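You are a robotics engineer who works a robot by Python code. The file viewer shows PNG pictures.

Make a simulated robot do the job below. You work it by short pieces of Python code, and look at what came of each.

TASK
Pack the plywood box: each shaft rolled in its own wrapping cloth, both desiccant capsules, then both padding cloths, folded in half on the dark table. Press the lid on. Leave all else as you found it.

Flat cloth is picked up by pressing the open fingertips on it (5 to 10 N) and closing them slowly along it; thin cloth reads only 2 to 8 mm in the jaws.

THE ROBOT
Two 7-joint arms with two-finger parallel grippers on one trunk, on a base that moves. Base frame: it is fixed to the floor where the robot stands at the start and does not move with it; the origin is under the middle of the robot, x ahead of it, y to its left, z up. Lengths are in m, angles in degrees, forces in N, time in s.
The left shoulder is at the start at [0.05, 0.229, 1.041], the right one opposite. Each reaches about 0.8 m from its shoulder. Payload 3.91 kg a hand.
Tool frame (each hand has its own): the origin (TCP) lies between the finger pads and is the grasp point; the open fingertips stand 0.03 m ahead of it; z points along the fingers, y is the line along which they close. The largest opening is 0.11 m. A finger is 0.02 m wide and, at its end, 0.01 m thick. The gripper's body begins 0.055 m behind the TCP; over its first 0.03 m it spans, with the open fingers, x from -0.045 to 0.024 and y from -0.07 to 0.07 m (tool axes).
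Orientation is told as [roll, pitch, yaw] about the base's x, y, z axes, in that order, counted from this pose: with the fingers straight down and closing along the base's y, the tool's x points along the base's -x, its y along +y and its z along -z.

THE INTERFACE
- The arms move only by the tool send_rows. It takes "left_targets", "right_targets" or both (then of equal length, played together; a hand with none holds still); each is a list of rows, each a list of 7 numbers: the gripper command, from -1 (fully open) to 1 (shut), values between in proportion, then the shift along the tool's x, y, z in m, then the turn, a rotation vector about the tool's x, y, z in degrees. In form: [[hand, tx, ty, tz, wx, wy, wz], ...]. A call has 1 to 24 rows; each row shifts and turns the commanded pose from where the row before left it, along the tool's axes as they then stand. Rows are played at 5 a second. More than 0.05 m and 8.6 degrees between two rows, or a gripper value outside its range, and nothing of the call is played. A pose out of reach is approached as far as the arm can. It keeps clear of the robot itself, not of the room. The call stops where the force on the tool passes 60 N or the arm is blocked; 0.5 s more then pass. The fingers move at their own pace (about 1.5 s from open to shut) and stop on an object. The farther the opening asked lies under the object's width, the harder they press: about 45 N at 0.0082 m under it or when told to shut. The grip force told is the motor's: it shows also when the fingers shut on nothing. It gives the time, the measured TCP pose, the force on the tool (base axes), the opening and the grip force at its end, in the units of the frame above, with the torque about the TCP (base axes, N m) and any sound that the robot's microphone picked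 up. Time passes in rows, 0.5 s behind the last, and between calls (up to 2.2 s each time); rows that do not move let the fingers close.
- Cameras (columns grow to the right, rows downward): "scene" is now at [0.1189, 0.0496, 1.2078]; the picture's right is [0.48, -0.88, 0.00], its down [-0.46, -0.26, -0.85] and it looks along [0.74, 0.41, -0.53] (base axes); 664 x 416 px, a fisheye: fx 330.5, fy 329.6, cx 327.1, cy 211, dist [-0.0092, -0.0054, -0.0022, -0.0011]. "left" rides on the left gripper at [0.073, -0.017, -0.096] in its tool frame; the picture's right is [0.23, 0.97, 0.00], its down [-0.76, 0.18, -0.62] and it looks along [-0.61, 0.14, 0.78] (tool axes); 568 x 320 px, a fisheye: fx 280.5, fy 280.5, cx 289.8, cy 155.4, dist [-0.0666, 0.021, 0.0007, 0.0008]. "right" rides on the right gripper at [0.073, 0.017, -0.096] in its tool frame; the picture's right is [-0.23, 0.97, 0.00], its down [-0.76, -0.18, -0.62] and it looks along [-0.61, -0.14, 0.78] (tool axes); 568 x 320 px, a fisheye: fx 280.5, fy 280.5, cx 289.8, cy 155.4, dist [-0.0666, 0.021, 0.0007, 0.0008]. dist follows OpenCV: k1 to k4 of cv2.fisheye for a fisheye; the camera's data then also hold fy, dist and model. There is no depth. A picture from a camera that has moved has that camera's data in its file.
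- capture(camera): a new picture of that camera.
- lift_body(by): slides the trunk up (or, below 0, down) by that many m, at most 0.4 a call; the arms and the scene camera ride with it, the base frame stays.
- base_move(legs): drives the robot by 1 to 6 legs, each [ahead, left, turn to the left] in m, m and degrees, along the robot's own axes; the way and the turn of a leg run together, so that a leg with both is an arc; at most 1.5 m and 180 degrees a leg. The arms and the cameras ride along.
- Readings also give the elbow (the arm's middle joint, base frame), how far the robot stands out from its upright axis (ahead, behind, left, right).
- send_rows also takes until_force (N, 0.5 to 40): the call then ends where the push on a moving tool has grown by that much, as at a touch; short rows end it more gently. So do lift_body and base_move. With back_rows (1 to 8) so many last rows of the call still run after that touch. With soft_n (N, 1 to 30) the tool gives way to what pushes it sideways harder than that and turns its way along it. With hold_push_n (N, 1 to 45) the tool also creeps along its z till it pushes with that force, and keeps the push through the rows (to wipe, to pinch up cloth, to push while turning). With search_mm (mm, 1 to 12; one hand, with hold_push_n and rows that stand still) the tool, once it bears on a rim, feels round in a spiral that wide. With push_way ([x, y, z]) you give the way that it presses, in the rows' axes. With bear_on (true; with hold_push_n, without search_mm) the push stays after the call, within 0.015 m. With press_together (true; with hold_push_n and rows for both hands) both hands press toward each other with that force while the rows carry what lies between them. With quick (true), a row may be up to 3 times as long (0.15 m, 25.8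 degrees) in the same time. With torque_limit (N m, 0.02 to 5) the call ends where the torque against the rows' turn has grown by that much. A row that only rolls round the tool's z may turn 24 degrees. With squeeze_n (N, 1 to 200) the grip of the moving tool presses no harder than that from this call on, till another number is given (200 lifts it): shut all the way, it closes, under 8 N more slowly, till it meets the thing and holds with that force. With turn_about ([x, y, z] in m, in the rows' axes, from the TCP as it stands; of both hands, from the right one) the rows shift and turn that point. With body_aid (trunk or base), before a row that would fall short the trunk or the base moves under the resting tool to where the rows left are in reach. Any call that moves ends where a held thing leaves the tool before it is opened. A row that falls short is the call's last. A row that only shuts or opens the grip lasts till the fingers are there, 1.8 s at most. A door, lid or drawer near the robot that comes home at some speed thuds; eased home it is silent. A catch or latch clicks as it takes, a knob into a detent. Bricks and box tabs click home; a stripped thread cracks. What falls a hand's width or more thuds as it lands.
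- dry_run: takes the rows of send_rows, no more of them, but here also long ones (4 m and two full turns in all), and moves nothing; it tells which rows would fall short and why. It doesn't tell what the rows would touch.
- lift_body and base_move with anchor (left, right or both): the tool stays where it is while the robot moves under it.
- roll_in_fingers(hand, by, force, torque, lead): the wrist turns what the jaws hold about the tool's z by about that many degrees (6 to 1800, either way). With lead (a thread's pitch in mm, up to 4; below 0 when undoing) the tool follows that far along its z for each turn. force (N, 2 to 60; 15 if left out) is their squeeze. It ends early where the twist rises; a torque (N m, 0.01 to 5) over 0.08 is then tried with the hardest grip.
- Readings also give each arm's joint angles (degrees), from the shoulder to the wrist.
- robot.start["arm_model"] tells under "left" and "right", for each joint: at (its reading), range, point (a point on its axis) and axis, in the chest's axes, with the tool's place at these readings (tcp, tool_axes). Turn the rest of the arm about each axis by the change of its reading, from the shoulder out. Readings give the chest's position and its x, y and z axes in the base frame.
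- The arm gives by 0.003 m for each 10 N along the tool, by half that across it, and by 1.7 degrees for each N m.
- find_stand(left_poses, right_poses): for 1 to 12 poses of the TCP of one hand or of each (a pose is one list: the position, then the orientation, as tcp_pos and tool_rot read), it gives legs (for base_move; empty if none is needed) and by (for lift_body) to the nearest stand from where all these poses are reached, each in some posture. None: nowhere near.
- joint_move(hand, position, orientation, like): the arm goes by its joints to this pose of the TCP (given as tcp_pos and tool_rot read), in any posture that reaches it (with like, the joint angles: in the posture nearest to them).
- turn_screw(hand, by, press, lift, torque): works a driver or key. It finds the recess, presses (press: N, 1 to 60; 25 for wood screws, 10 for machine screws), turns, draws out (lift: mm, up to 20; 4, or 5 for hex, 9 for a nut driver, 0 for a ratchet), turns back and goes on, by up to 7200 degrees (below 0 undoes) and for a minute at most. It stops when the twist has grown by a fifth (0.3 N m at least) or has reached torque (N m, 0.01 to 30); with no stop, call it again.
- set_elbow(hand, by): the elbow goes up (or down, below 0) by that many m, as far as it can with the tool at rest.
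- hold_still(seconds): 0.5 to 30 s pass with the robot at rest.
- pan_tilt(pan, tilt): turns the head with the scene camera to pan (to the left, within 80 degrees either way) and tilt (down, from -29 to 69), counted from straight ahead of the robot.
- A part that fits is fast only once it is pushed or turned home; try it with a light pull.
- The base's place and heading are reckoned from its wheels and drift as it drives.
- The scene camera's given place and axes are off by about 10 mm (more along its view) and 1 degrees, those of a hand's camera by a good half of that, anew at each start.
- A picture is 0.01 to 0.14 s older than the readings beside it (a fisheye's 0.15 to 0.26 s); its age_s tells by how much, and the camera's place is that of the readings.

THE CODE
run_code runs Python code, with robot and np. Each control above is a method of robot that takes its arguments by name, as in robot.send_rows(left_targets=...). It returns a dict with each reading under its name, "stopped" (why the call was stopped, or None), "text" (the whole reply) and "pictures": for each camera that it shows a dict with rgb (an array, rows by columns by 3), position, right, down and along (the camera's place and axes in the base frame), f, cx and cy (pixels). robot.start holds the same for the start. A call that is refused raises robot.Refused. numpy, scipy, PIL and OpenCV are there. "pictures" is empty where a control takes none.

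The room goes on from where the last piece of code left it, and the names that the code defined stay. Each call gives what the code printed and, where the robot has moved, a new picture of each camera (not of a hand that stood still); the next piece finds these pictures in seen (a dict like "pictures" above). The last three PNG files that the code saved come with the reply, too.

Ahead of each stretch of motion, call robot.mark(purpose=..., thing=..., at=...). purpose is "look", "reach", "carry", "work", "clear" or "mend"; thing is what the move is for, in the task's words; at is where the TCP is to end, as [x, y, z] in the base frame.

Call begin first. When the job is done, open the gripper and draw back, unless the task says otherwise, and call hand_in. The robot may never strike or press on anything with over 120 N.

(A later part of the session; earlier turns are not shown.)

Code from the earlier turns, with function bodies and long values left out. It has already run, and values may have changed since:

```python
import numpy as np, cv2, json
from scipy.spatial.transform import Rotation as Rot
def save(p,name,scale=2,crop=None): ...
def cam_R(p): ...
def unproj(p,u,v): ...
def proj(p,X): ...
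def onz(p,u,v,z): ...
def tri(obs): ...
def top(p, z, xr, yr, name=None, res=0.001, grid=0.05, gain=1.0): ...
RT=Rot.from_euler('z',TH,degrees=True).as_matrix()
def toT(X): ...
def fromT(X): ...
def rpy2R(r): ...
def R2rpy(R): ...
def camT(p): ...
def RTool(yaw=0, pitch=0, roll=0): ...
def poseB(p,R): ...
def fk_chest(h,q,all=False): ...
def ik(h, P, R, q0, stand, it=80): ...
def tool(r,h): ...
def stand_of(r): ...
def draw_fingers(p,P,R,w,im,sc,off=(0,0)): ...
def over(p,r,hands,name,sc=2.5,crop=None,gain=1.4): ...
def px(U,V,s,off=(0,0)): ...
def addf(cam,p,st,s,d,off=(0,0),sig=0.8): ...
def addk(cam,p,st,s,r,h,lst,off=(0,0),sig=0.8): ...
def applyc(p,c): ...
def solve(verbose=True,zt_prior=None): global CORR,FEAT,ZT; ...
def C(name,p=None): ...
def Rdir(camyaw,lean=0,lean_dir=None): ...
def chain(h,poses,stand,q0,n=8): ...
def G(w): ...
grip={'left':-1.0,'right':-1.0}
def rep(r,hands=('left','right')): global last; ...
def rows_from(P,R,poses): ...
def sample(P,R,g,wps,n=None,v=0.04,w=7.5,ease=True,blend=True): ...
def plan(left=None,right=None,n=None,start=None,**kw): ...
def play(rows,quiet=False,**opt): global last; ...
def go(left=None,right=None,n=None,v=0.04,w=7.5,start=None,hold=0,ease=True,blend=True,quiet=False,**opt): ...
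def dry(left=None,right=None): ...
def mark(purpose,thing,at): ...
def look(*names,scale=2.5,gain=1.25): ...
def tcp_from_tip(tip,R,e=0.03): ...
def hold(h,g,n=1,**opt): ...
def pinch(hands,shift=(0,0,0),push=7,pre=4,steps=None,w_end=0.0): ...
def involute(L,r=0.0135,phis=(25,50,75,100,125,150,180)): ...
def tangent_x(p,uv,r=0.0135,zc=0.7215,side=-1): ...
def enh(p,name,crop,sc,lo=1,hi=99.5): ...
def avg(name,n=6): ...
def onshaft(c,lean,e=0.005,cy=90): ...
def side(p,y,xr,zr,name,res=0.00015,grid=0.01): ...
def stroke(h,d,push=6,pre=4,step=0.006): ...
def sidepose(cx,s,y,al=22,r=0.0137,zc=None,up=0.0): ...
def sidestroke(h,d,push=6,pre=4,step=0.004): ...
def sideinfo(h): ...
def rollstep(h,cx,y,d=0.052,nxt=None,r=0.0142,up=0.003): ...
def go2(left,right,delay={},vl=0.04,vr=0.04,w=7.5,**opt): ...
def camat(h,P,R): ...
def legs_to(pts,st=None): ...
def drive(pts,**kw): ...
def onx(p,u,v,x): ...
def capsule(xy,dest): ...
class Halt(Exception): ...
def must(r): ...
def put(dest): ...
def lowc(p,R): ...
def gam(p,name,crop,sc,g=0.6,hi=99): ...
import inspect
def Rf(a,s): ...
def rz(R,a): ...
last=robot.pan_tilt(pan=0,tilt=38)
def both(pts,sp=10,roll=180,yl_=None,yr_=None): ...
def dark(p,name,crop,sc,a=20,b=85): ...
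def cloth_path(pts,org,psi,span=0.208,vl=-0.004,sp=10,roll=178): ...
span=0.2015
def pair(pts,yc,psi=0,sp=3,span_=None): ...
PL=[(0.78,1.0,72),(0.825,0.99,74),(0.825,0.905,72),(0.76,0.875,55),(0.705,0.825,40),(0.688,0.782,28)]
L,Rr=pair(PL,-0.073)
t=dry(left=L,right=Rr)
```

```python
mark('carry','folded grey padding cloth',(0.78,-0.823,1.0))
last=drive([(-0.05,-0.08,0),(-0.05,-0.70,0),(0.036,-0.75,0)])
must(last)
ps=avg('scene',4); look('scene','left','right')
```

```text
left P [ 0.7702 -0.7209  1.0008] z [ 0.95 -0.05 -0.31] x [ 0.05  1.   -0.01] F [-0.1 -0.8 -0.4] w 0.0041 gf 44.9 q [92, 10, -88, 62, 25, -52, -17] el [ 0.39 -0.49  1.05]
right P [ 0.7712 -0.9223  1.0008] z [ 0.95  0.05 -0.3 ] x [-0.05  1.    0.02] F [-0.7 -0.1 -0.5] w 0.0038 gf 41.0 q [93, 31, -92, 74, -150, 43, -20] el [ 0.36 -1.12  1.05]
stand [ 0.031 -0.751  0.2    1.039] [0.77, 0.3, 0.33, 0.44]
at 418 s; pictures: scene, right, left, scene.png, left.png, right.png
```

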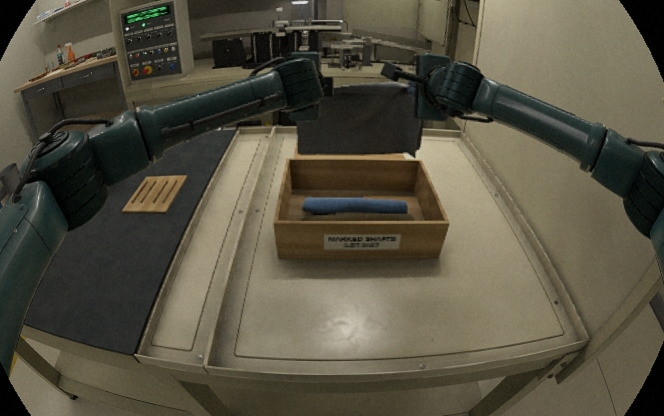

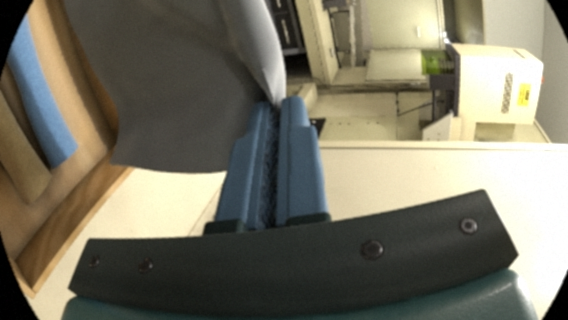

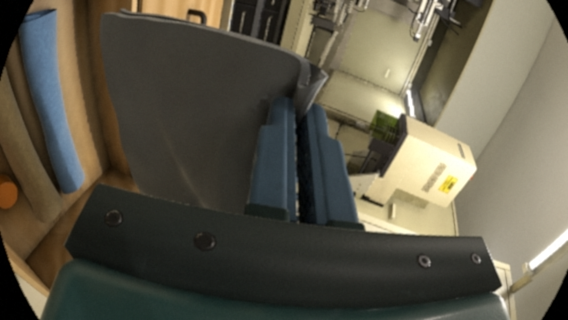

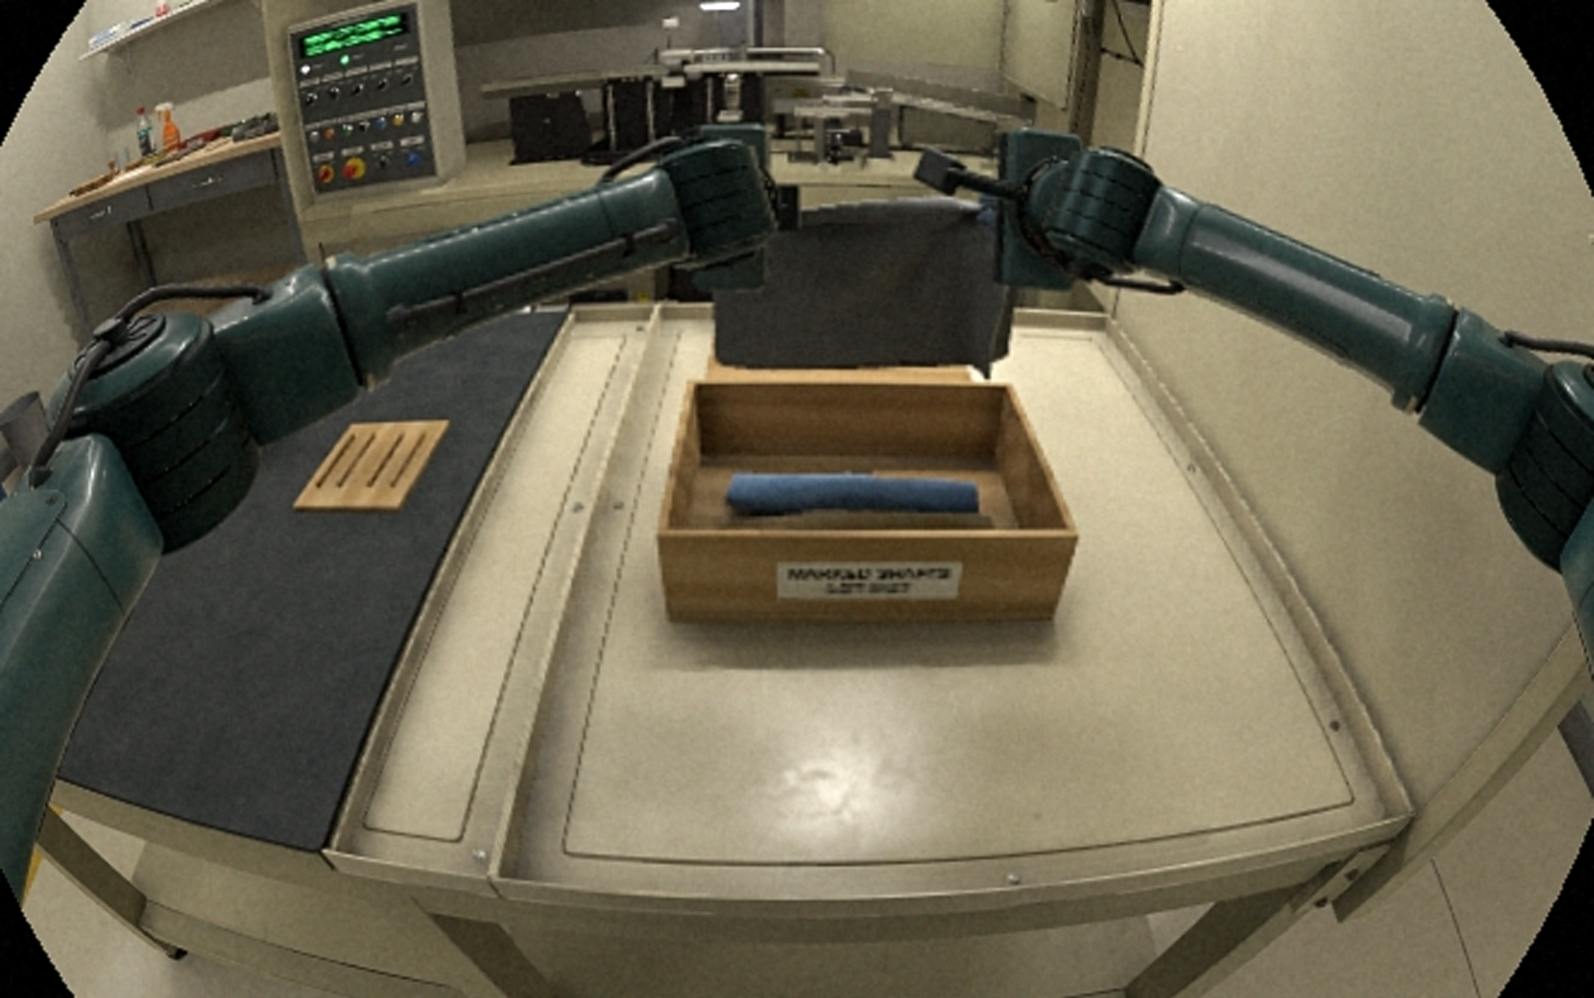

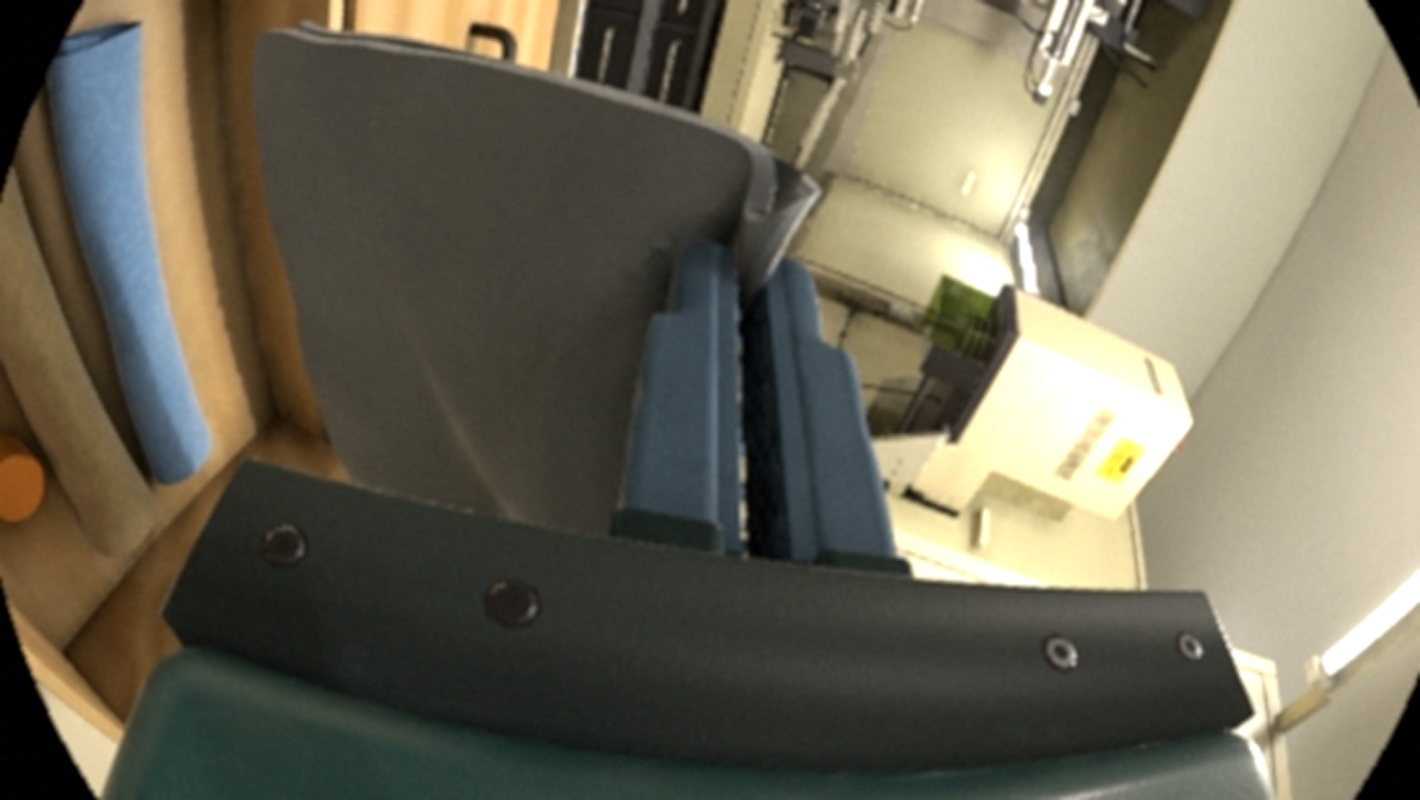

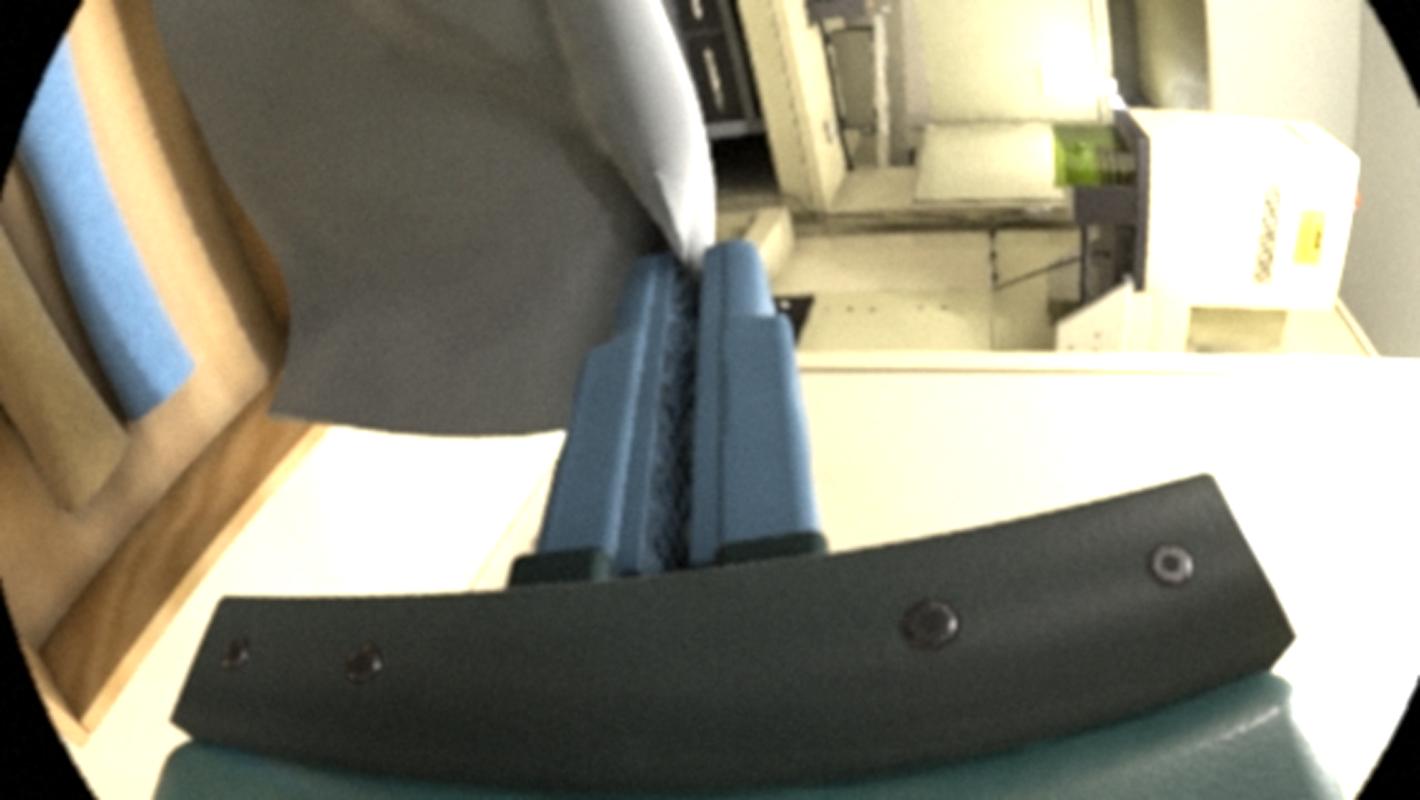

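```python
cs=C('scene'); cl=C('left'); cr=C('right')
for nm,(U,V) in dict(nl=(659,534),nr=(1077,535),fl=(690,382),fr=(1011,385)).items(): print(nm,onz(cs,*px(U,V,2.4),0.778).round(3))
print('nr tri',tri([(cs,*px(1077,535,2.4)),(cr,*px(84,742,2.5))]))
print('cloth bl',tri([(cs,*px(716,358,2.4)),(cl,*px(262,35,2.5))]))
print('cloth br',tri([(cs,*px(989,378,2.4)),(cr,*px(272,414,2.5))]))
print('blue right end',tri([(cs,*px(978,487,2.4)),(cr,*px(190,362,2.5)),(cl,*px(210,440,2.5))]))
print('blue left end',tri([(cs,*px(730,480,2.4)),(cl,*px(138,25,2.5))]))
print('capsule',onz(cl,*px(15,488,2.5),0.72).round(3), onz(cl,*px(15,488,2.5),0.735).round(3))
```

```text
nl [ 0.644 -0.653  0.778]
nr [ 0.64  -0.992  0.778]
fl [ 0.892 -0.654  0.778]
fr [ 0.89  -0.995  0.778]
nr tri (array([ 0.6375, -0.9898,  0.7792]), [array([-0.6,  0.2]), array([1., 1.])])
cloth bl (array([ 0.7927, -0.6904,  0.8553]), [array([-0.9,  0.6]), array([1.8, 2.4])])
cloth br (array([ 0.7717, -0.9352,  0.8501]), [array([ 0.6, -0.1]), array([-1. , -1.5])])
blue right end (array([ 0.8092, -0.9468,  0.702 ]), [array([-2.1, -0.2]), array([2.6, 3.3]), array([-1.1,  0.1])])
blue left end (array([ 0.8234, -0.6995,  0.7017]), [array([ 1. , -0.4]), array([-0.8, -1.9])])
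capsule [ 0.686 -0.859  0.72 ] [ 0.686 -0.848  0.735]
at 418 s; pictures: none, as the robot has not moved
```

```python
PL=[(0.81,0.965,75),(0.815,0.868,72),(0.765,0.848,56),(0.715,0.812,38),(0.692,0.779,24)]
L,Rr=pair(PL,-0.823); t=dry(left=L,right=Rr)
if 'every row' in t:
    mark('carry','folded grey padding cloth into the box',(0.692,-0.823,0.779))
    must(go(left=L,right=Rr,v=0.024))
    print(last['stands out'])
    look('scene','left','right')
```

```text
DRY: every row is in reach
left P [ 0.6915 -0.7224  0.7792] z [ 0.41 -0.06 -0.91] x [ 0.02  1.   -0.05] F [ 0.4 -0.4 -0.2] w 0.0043 gf 44.8 q [78, 5, -84, 49, 63, -66, -43] el [ 0.39 -0.52  0.98]
right P [ 0.6924 -0.9237  0.779 ] z [ 0.41  0.06 -0.91] x [-0.02  1.    0.05] F [-0.1  0.7 -0.3] w 0.0038 gf 41.2 q [94, 23, -118, 62, -88, 49, -47] el [ 0.37 -1.08  1.05]
  > left joints allow a turn about the tool's z of: [130.0, -240.0]
  > right joints allow a turn about the tool's z of: [220.0, -120.0]
[0.69, 0.3, 0.3, 0.41]
at 423 s; pictures: scene, right, left, scene.png, left.png, right.png
```

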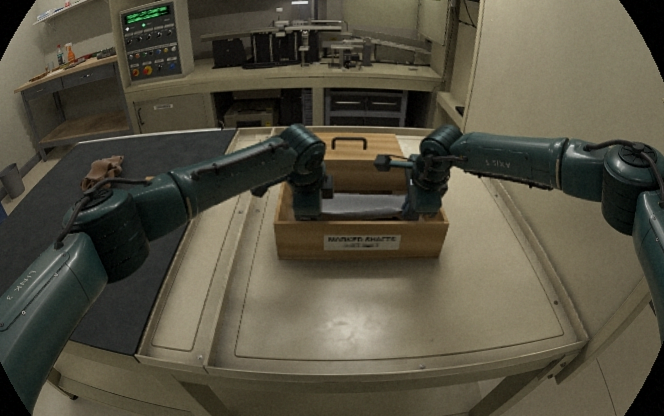

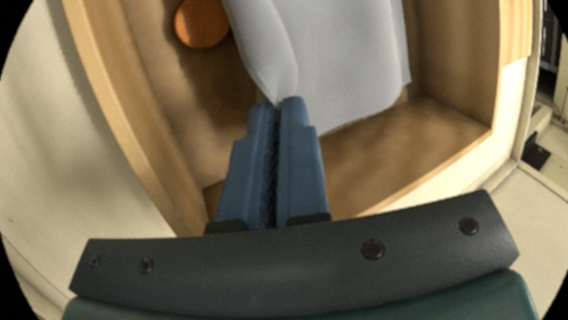

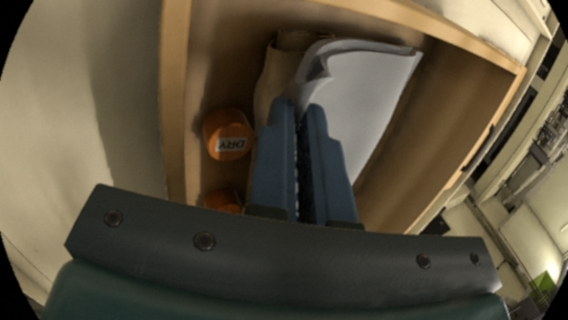

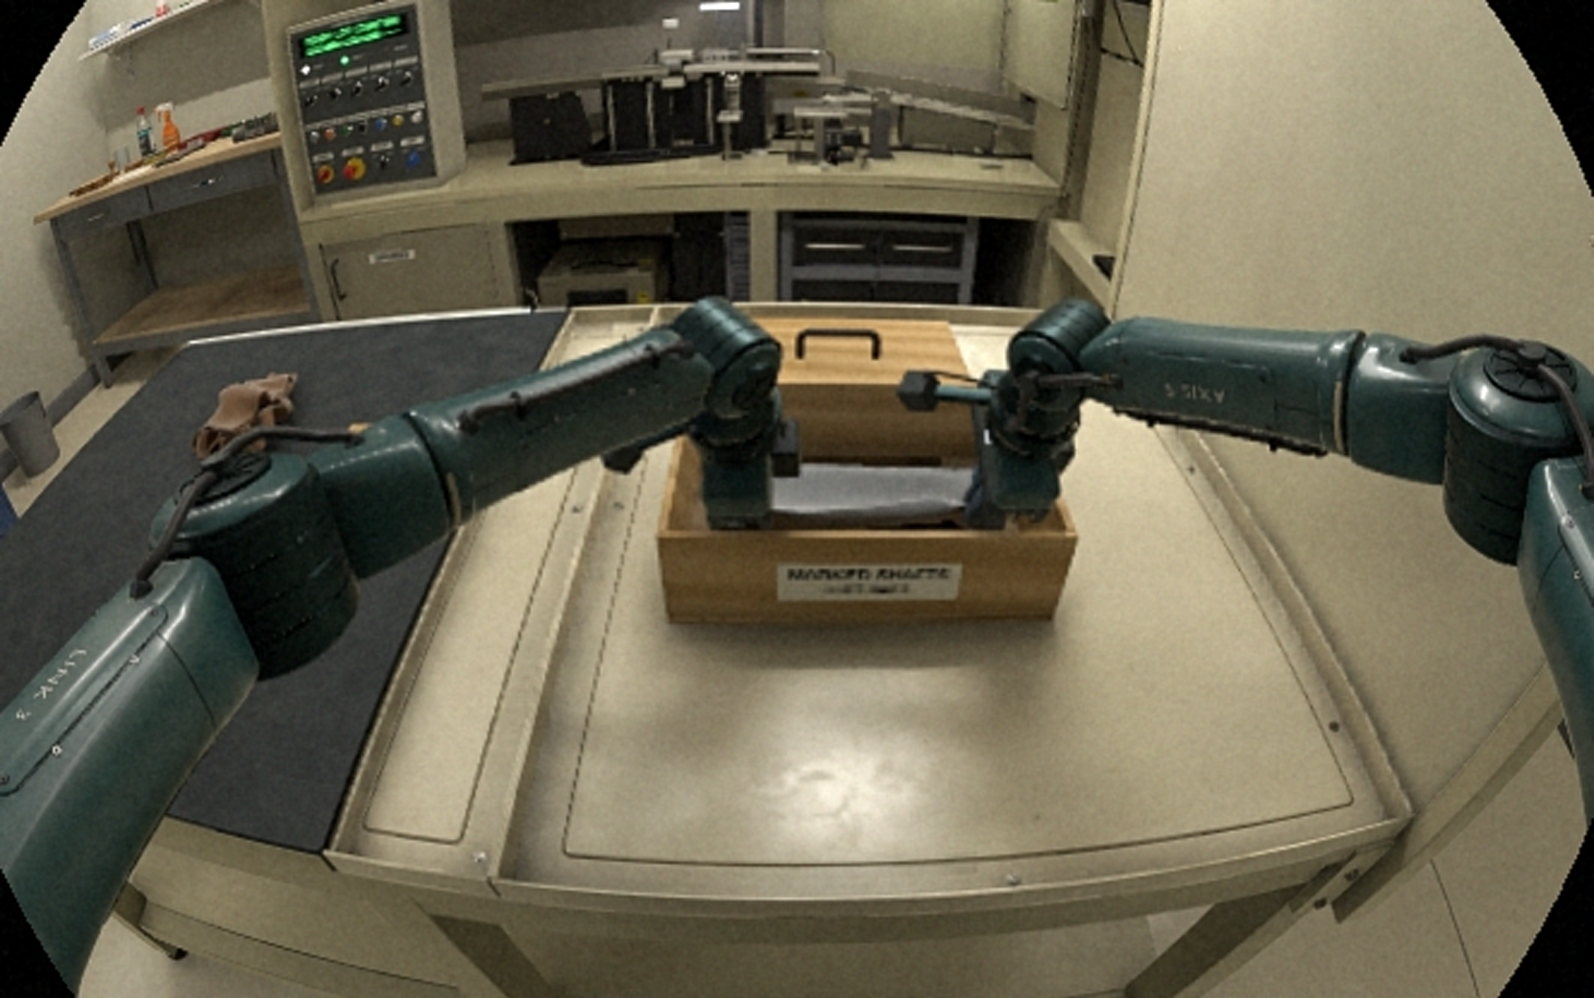

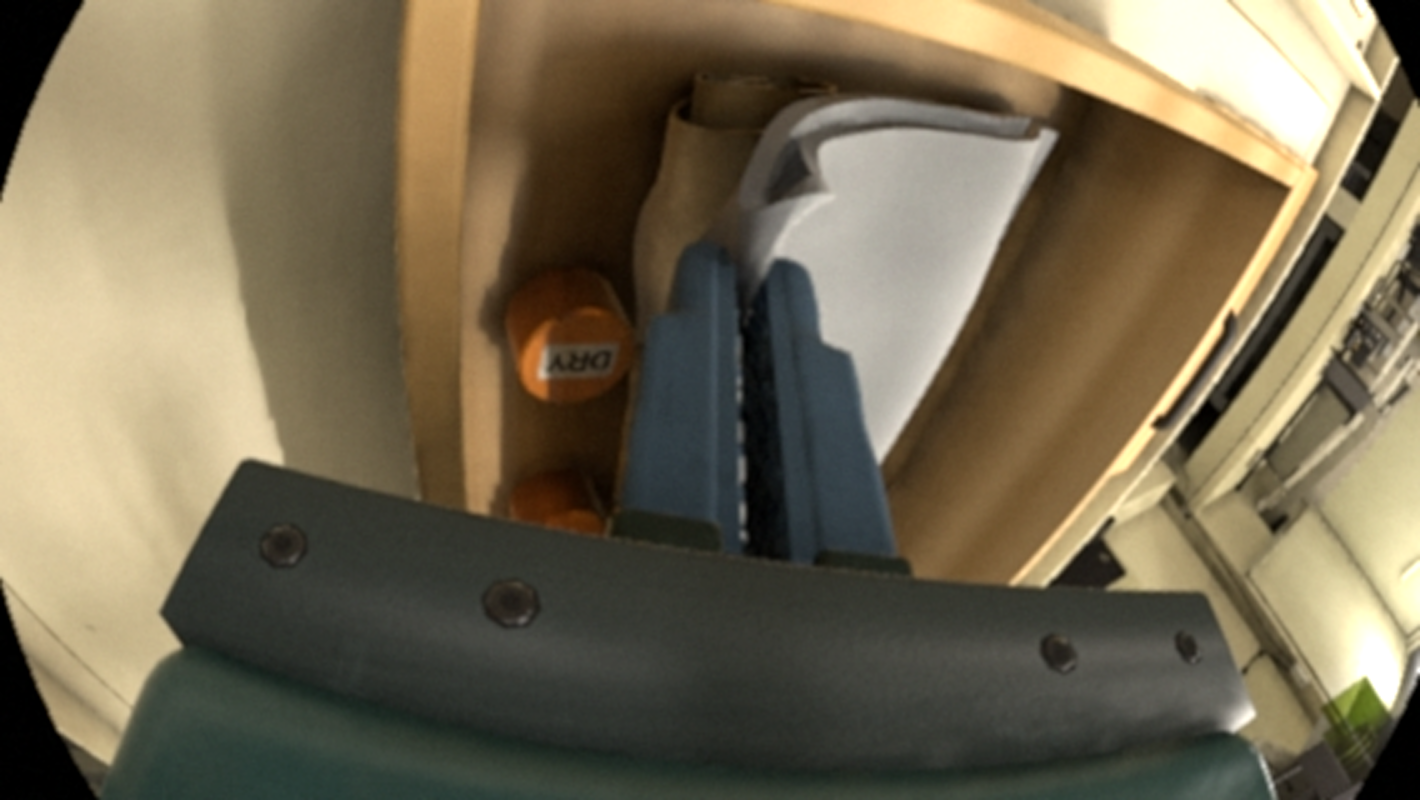

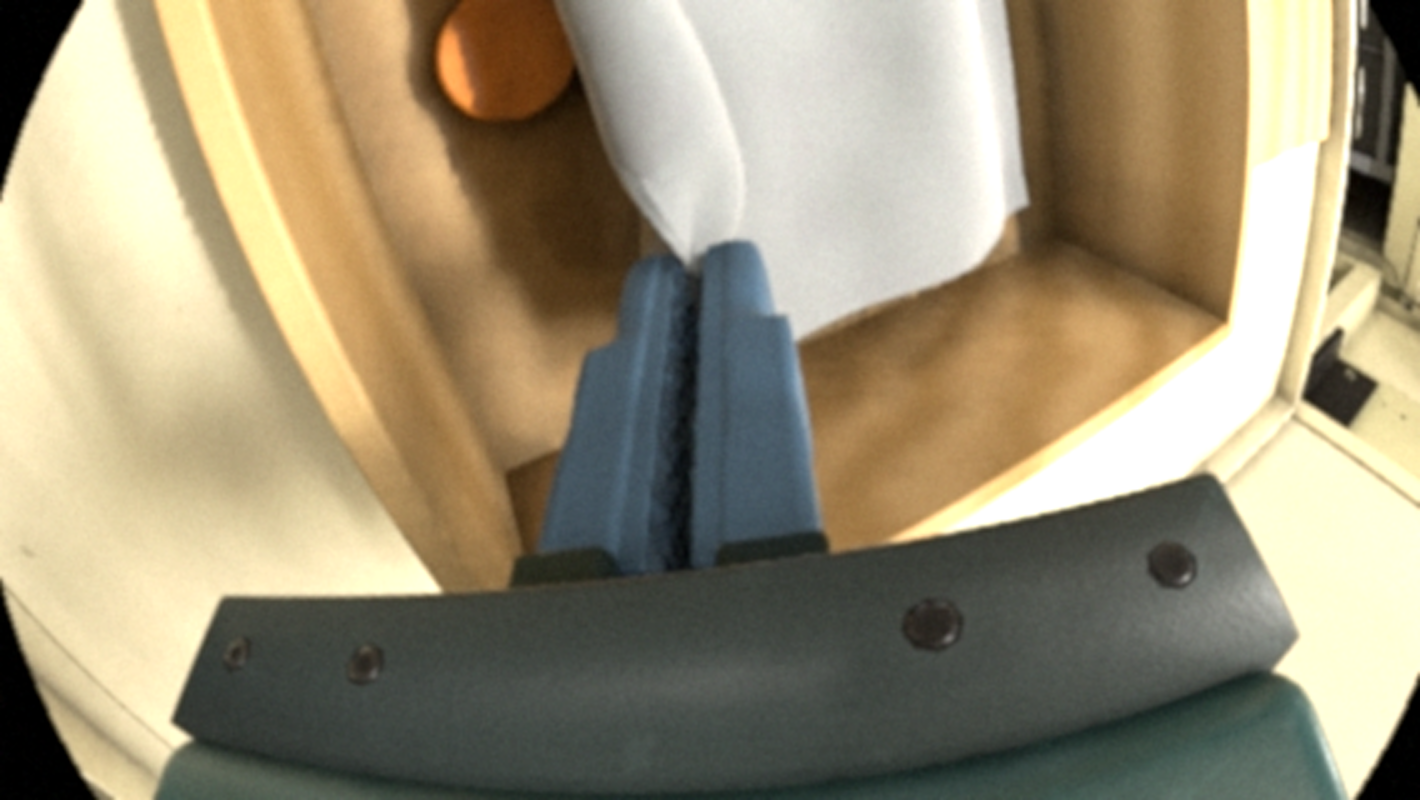

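```python
pr=avg('right',4); pl=avg('left',4); cr=C('right'); cl=C('left')
for nm,c,(U,V),z in (('R bottom corner',cr,(1028,206),0.70),('R top edge',cr,(985,255),0.71),('R top edge mid',cr,(975,20),0.71),('R bot edge mid',cr,(1003,5),0.70),('L corner',cl,(1057,133),0.712),('R near rim inner',cr,(345,380),0.778),('L near rim inner',cl,(465,300),0.785),('R floor far',cr,(1045,245),0.692)):
    print(nm,onz(c,*px(U,V,2.5),z).round(3))
enh(pr,'r.png',(330,0,450,140),7,lo=20,hi=100); enh(pl,'l.png',(280,20,440,140),7)
```

```text
R bottom corner [ 0.849 -0.963  0.7  ]
R top edge [ 0.816 -0.969  0.71 ]
R top edge mid [ 0.821 -0.888  0.71 ]
R bot edge mid [ 0.845 -0.886  0.7  ]
L corner [ 0.833 -0.689  0.712]
R near rim inner [ 0.641 -0.897  0.778]
L near rim inner [ 0.646 -0.697  0.785]
R floor far [ 0.867 -0.989  0.692]
at 423 s; pictures: r.png, l.png
```

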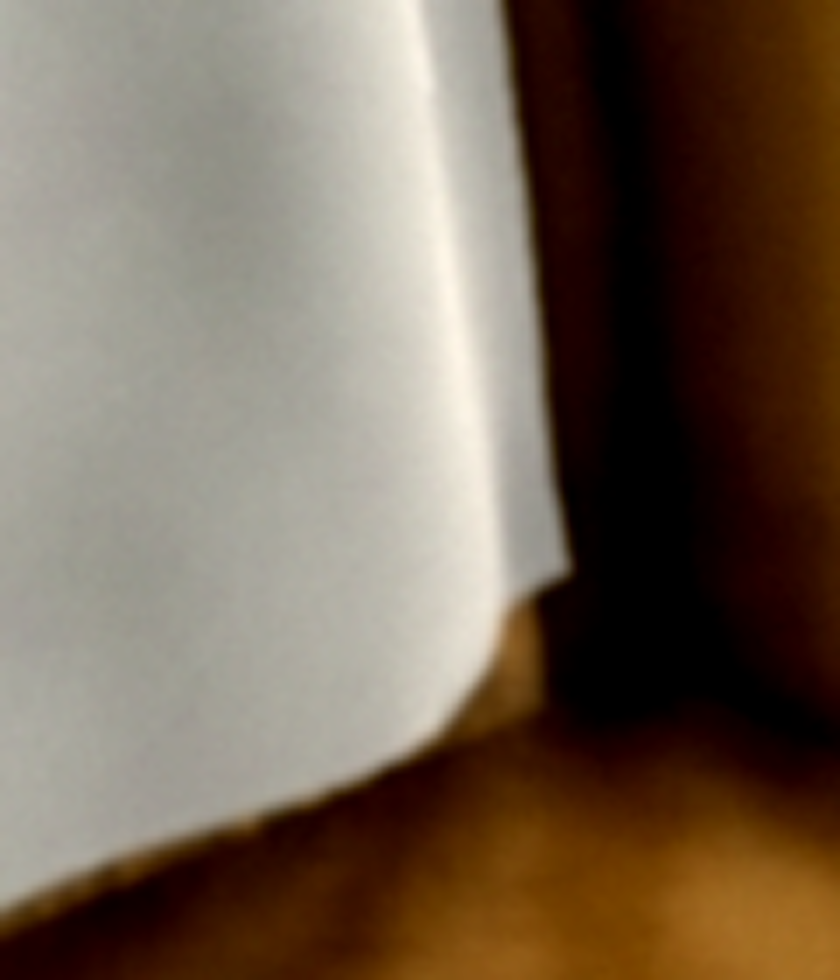

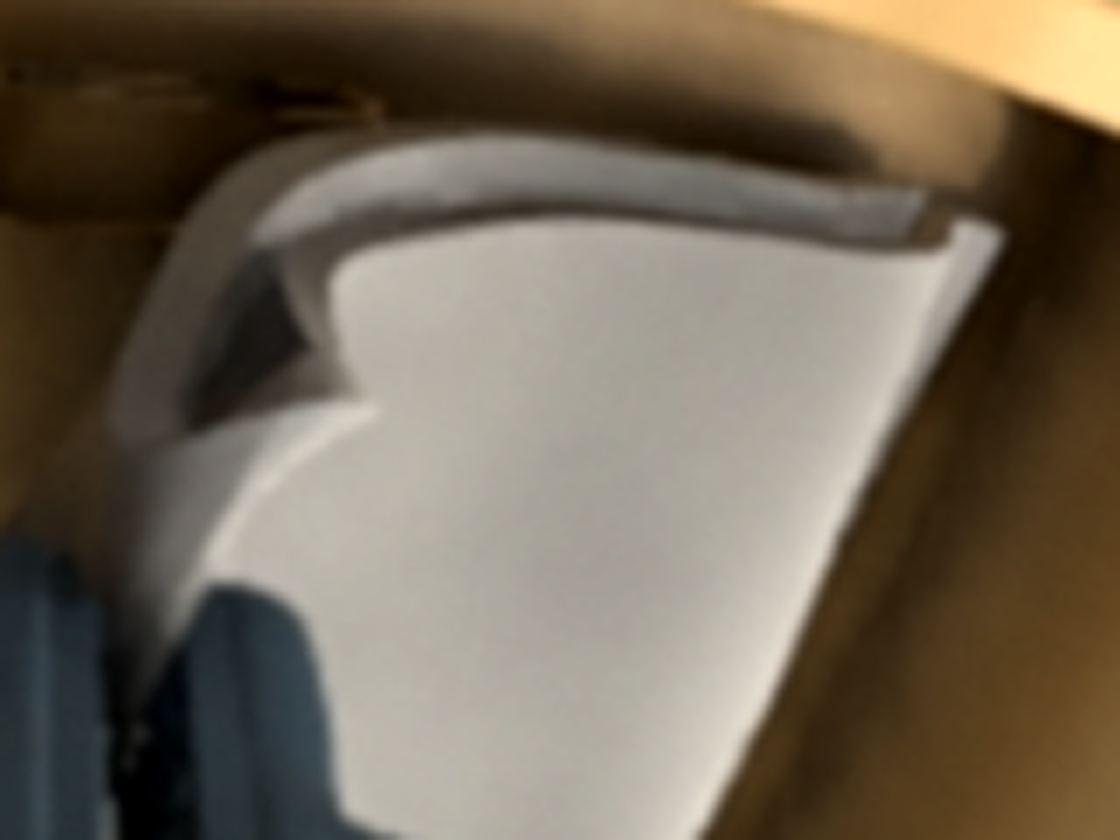

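```python
L,Rr=pair([(0.679,0.773,17)],-0.823)
mark('carry','folded grey padding cloth into the box',(0.679,-0.823,0.773))
must(go(left=L,right=Rr,v=0.006,quiet=True))
mark('clear','folded grey padding cloth',(0.66,-0.823,0.90))
must(hold(['left','right'],G(0.02),2,squeeze_n=200))
L,Rr=pair([(0.677,0.81,17),(0.66,0.90,20)],-0.823)
must(go(left=L,right=Rr,v=0.03))
print(last['stands out'])
look('scene','left','right')
```

```text
left P [ 0.6795 -0.7227  0.773 ] z [ 0.29 -0.05 -0.96] x [ 0.01  1.   -0.05] F [ 0.3 -0.3 -0.1] w 0.0202 gf 0.1 q [78, 2, -82, 43, 68, -72, -48] el [ 0.39 -0.53  0.98]
right P [ 0.6789 -0.924   0.7734] z [ 0.29  0.05 -0.96] x [-0.01  1.    0.05] F [-0.1  0.7 -0.1] w 0.0199 gf 0.0 q [93, 21, -116, 59, -83, 56, -53] el [ 0.38 -1.08  1.05]
  > left joints allow a turn about the tool's z of: [120.0, -230.0]
  > right joints allow a turn about the tool's z of: [230.0, -120.0]
left P [ 0.66   -0.7222  0.8999] z [ 0.34 -0.05 -0.94] x [ 0.02  1.   -0.05] F [ 0.1 -0.4 -0.2] w 0.0202 gf 0.1 q [89, 9, -80, 60, 71, -83, -40] el [ 0.39 -0.5   1.04]
right P [ 0.6594 -0.9236  0.9001] z [ 0.34  0.05 -0.94] x [-0.01  1.    0.05] F [-0.3  0.6 -0.5] w 0.0199 gf 0.0 q [108, 27, -114, 72, -81, 64, -47] el [ 0.35 -1.11  1.12]
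  > left joints allow a turn about the tool's z of: [130.0, -220.0]
  > right joints allow a turn about the tool's z of: [230.0, -120.0]
[0.66, 0.3, 0.32, 0.43]
at 426 s; pictures: scene, right, left, scene.png, left.png, right.png
```

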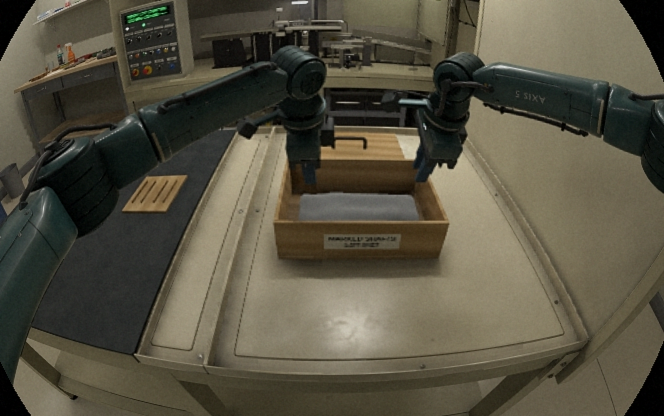

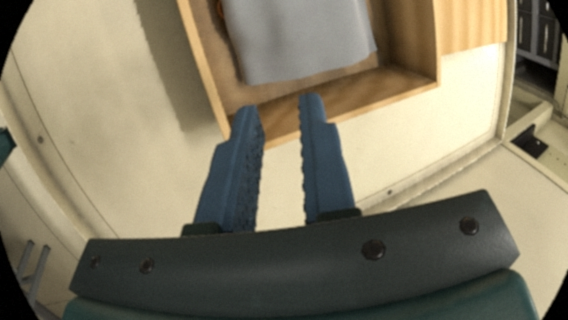

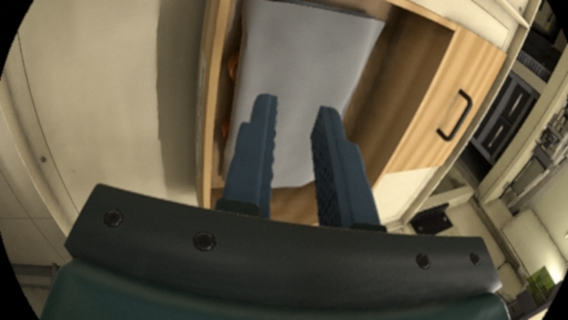

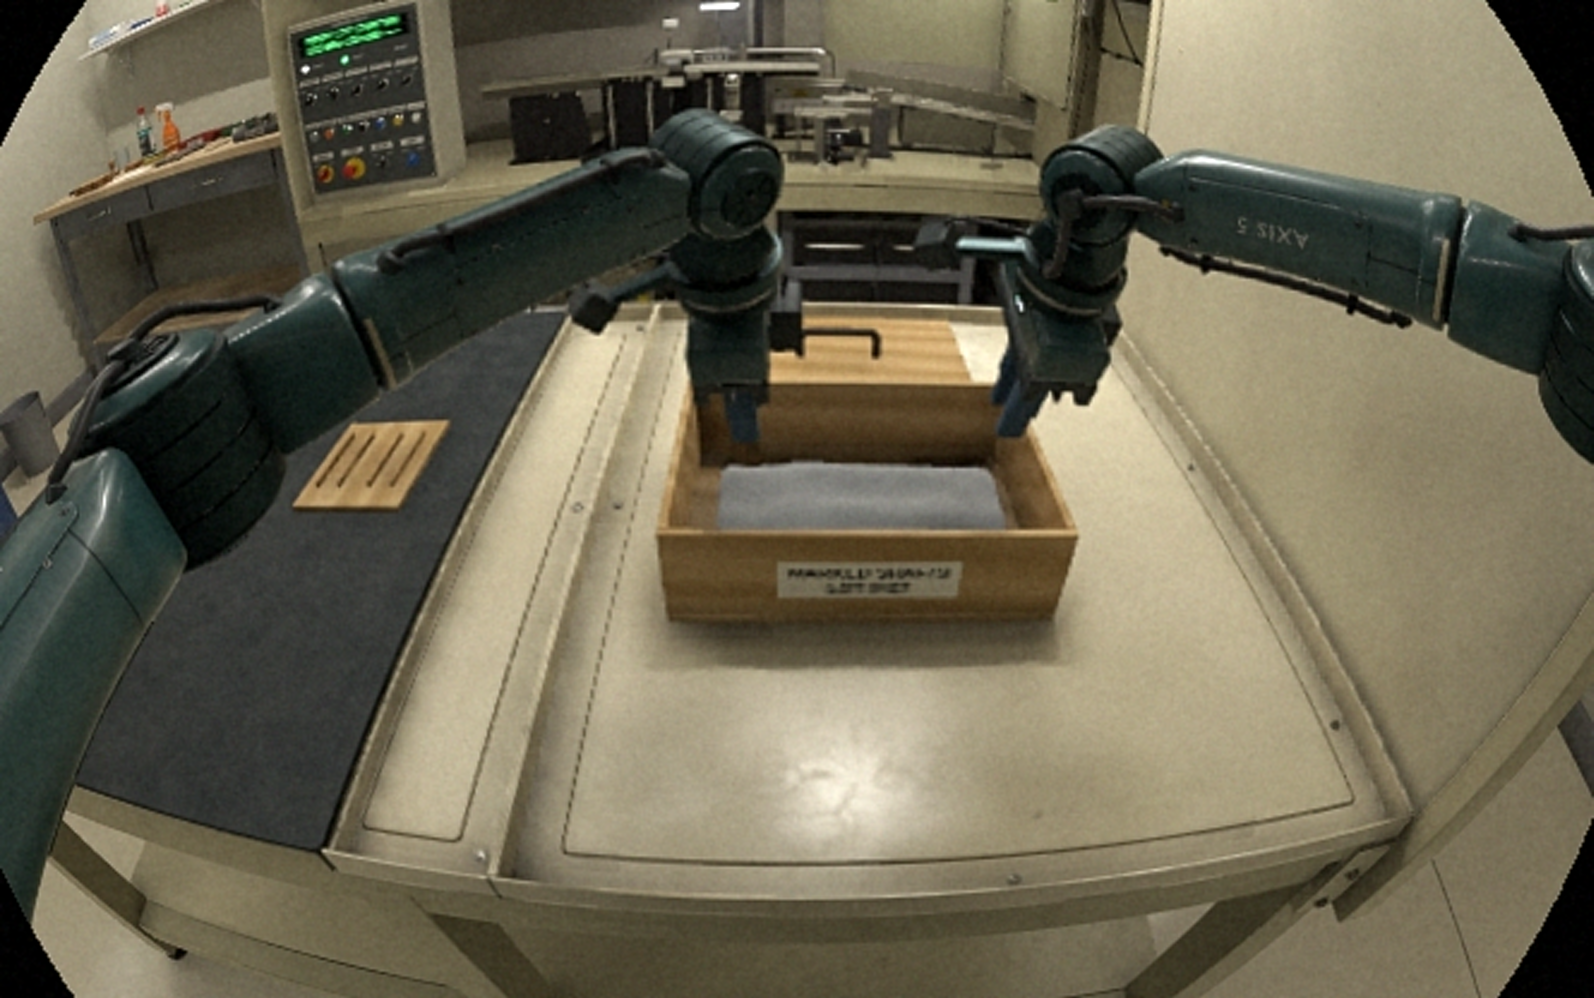

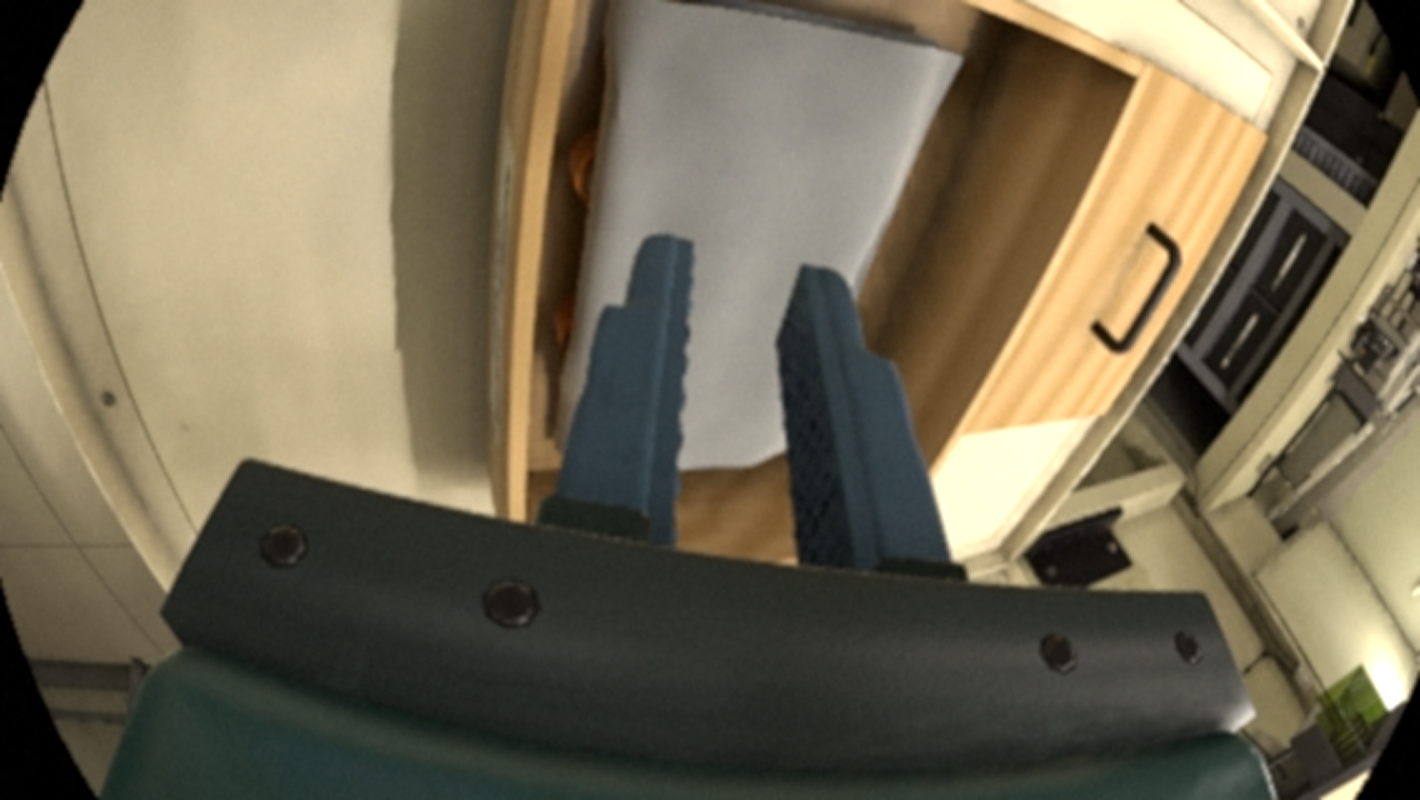

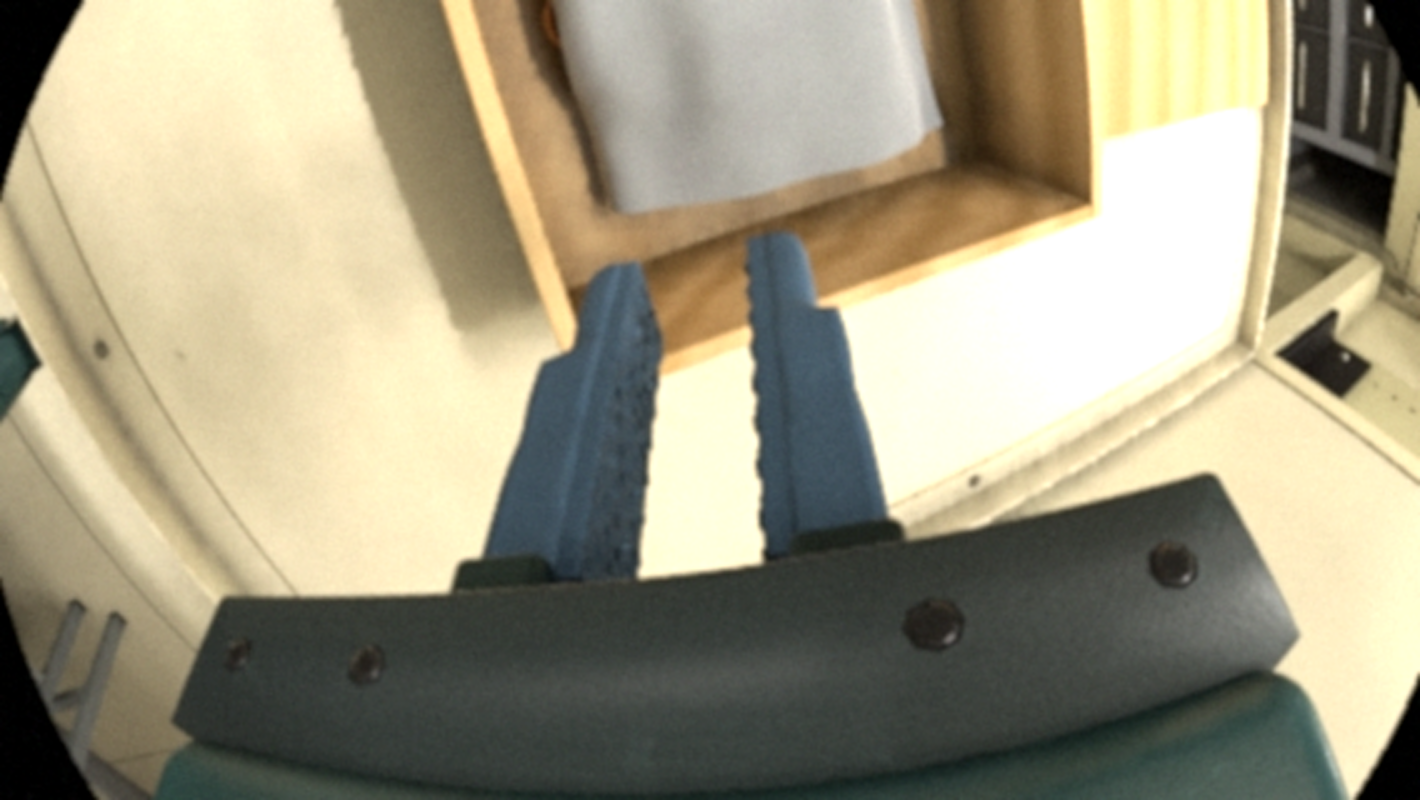

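```python
pics_box1={n:avg(n,4) for n in ('scene','left','right')}
cs=C('scene'); cl=C('left'); cr=C('right')
f2,res=tri([(cs,*px(876,356,2.4)),(cl,*px(1094,325,2.5))]); print('right foot',f2.round(3),res)
f1,res=tri([(cs,*px(800,355,2.4)),(cl,*px(1150,228,2.5))]); print('left foot',f1.round(3),res)
print('far right corner',tri([(cs,*px(948,322,2.4)),(cl,*px(1105,412,2.5)),(cr,*px(1264,103,2.5))]))
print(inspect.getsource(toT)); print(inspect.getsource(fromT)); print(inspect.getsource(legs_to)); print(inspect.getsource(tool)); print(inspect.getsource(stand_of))
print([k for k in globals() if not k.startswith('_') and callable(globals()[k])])
```

```text
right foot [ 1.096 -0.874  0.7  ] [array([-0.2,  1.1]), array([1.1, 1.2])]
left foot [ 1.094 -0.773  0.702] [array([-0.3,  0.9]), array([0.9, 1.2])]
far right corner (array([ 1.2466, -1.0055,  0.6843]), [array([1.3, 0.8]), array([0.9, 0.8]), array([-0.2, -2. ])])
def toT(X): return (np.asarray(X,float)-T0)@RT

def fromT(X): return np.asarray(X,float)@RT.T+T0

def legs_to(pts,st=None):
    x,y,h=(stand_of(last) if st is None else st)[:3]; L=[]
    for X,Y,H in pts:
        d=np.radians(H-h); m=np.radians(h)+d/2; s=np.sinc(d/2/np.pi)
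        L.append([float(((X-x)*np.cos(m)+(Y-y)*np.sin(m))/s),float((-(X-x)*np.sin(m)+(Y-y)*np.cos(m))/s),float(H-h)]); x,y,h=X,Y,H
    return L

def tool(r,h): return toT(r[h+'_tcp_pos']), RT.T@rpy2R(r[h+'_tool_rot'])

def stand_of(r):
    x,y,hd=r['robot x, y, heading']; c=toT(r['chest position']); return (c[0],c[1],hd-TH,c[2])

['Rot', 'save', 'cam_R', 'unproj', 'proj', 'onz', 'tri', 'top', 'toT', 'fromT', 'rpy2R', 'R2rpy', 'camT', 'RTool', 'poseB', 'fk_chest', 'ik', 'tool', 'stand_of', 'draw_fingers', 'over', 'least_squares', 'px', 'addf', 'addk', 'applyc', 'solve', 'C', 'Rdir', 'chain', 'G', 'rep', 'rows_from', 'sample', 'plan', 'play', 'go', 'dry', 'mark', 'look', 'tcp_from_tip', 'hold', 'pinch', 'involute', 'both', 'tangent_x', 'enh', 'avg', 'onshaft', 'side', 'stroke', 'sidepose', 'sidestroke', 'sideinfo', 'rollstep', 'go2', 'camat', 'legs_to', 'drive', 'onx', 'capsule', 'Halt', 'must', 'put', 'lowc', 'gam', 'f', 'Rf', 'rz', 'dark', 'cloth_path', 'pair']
at 426 s; pictures: none, as the robot has not moved
```

```python
def poseT(p,R): return [float(x) for x in list(fromT(p))+list(R2rpy(RT@R))]
def fs(h,poses):
    r=robot.find_stand(**{h+'_poses':[poseT(p,R) for p,R in poses]})
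    legs=r.get('legs'); 
    if legs is None: print(h,'none',r['text'][:200]); return
    x,y,hd=stand_of(last)[:3]; out=[]
    for a,l,t in legs:
        d=np.radians(t); m=np.radians(hd)+d/2; s=np.sinc(d/2/np.pi)
        x+=s*(a*np.cos(m)-l*np.sin(m)); y+=s*(a*np.sin(m)+l*np.cos(m)); hd+=t; out.append((round(x,3),round(y,3),round(hd)))
    print(h,out,'by',r.get('by'),'|',r['text'][:300])
for h in ('left','right'):
    for cy in (90,-90):
        fs(h,[((1.10,-0.823,0.735),Rdir(cy)),((0.766,-0.823,0.83),Rdir(cy))])
    fs(h,[((1.10,-0.823,0.735),Rdir(90))])
```

```text
left none legs: None
by: None
left none legs: None
by: None
left none legs: None
by: None
right none legs: None
by: None
right none legs: None
by: None
right none legs: None
by: None
at 426 s; pictures: scene
```

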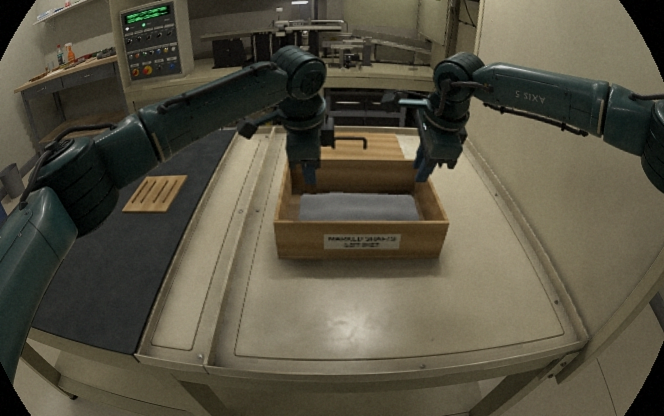

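```python
mark('reach','brown padding cloth',(0.88,-0.05,0.76))
last=drive([(-0.05,-0.68,0),(-0.05,-0.30,-28),(0.036,-0.24,-28)]); must(last)
last=robot.pan_tilt(pan=38,tilt=30)
ps=avg('scene',6); look('scene','left')
c=C('scene'); u=proj(c,np.array([0.94,-0.02,0.74])); print(u)
crop=(int(u[0])-60,int(u[1])-45,int(u[0])+60,int(u[1])+45); print(crop); gam(ps,'s.png',crop,9,g=0.8,hi=97)
```

```text
left P [ 0.6069 -0.5044  0.8996] z [ 0.28 -0.21 -0.94] x [ 0.49  0.87 -0.05] F [-0.  -0.1  0. ] w 0.0202 gf 0.0 q [89, 9, -80, 60, 71, -83, -40] el [ 0.48 -0.18  1.04]
right P [ 0.5126 -0.6821  0.8994] z [ 0.33 -0.12 -0.94] x [0.46 0.89 0.05] F [-0.2  1.  -0.6] w 0.0199 gf 0.0 q [108, 27, -114, 72, -81, 64, -47] el [ 0.16 -0.7   1.12]
stand [  0.038  -0.235 -27.8     1.038] [0.66, 0.3, 0.32, 0.43]
[299.4061 210.1073]
(239, 165, 359, 255)
at 434 s; pictures: scene, right, left, scene.png, left.png, s.png
```

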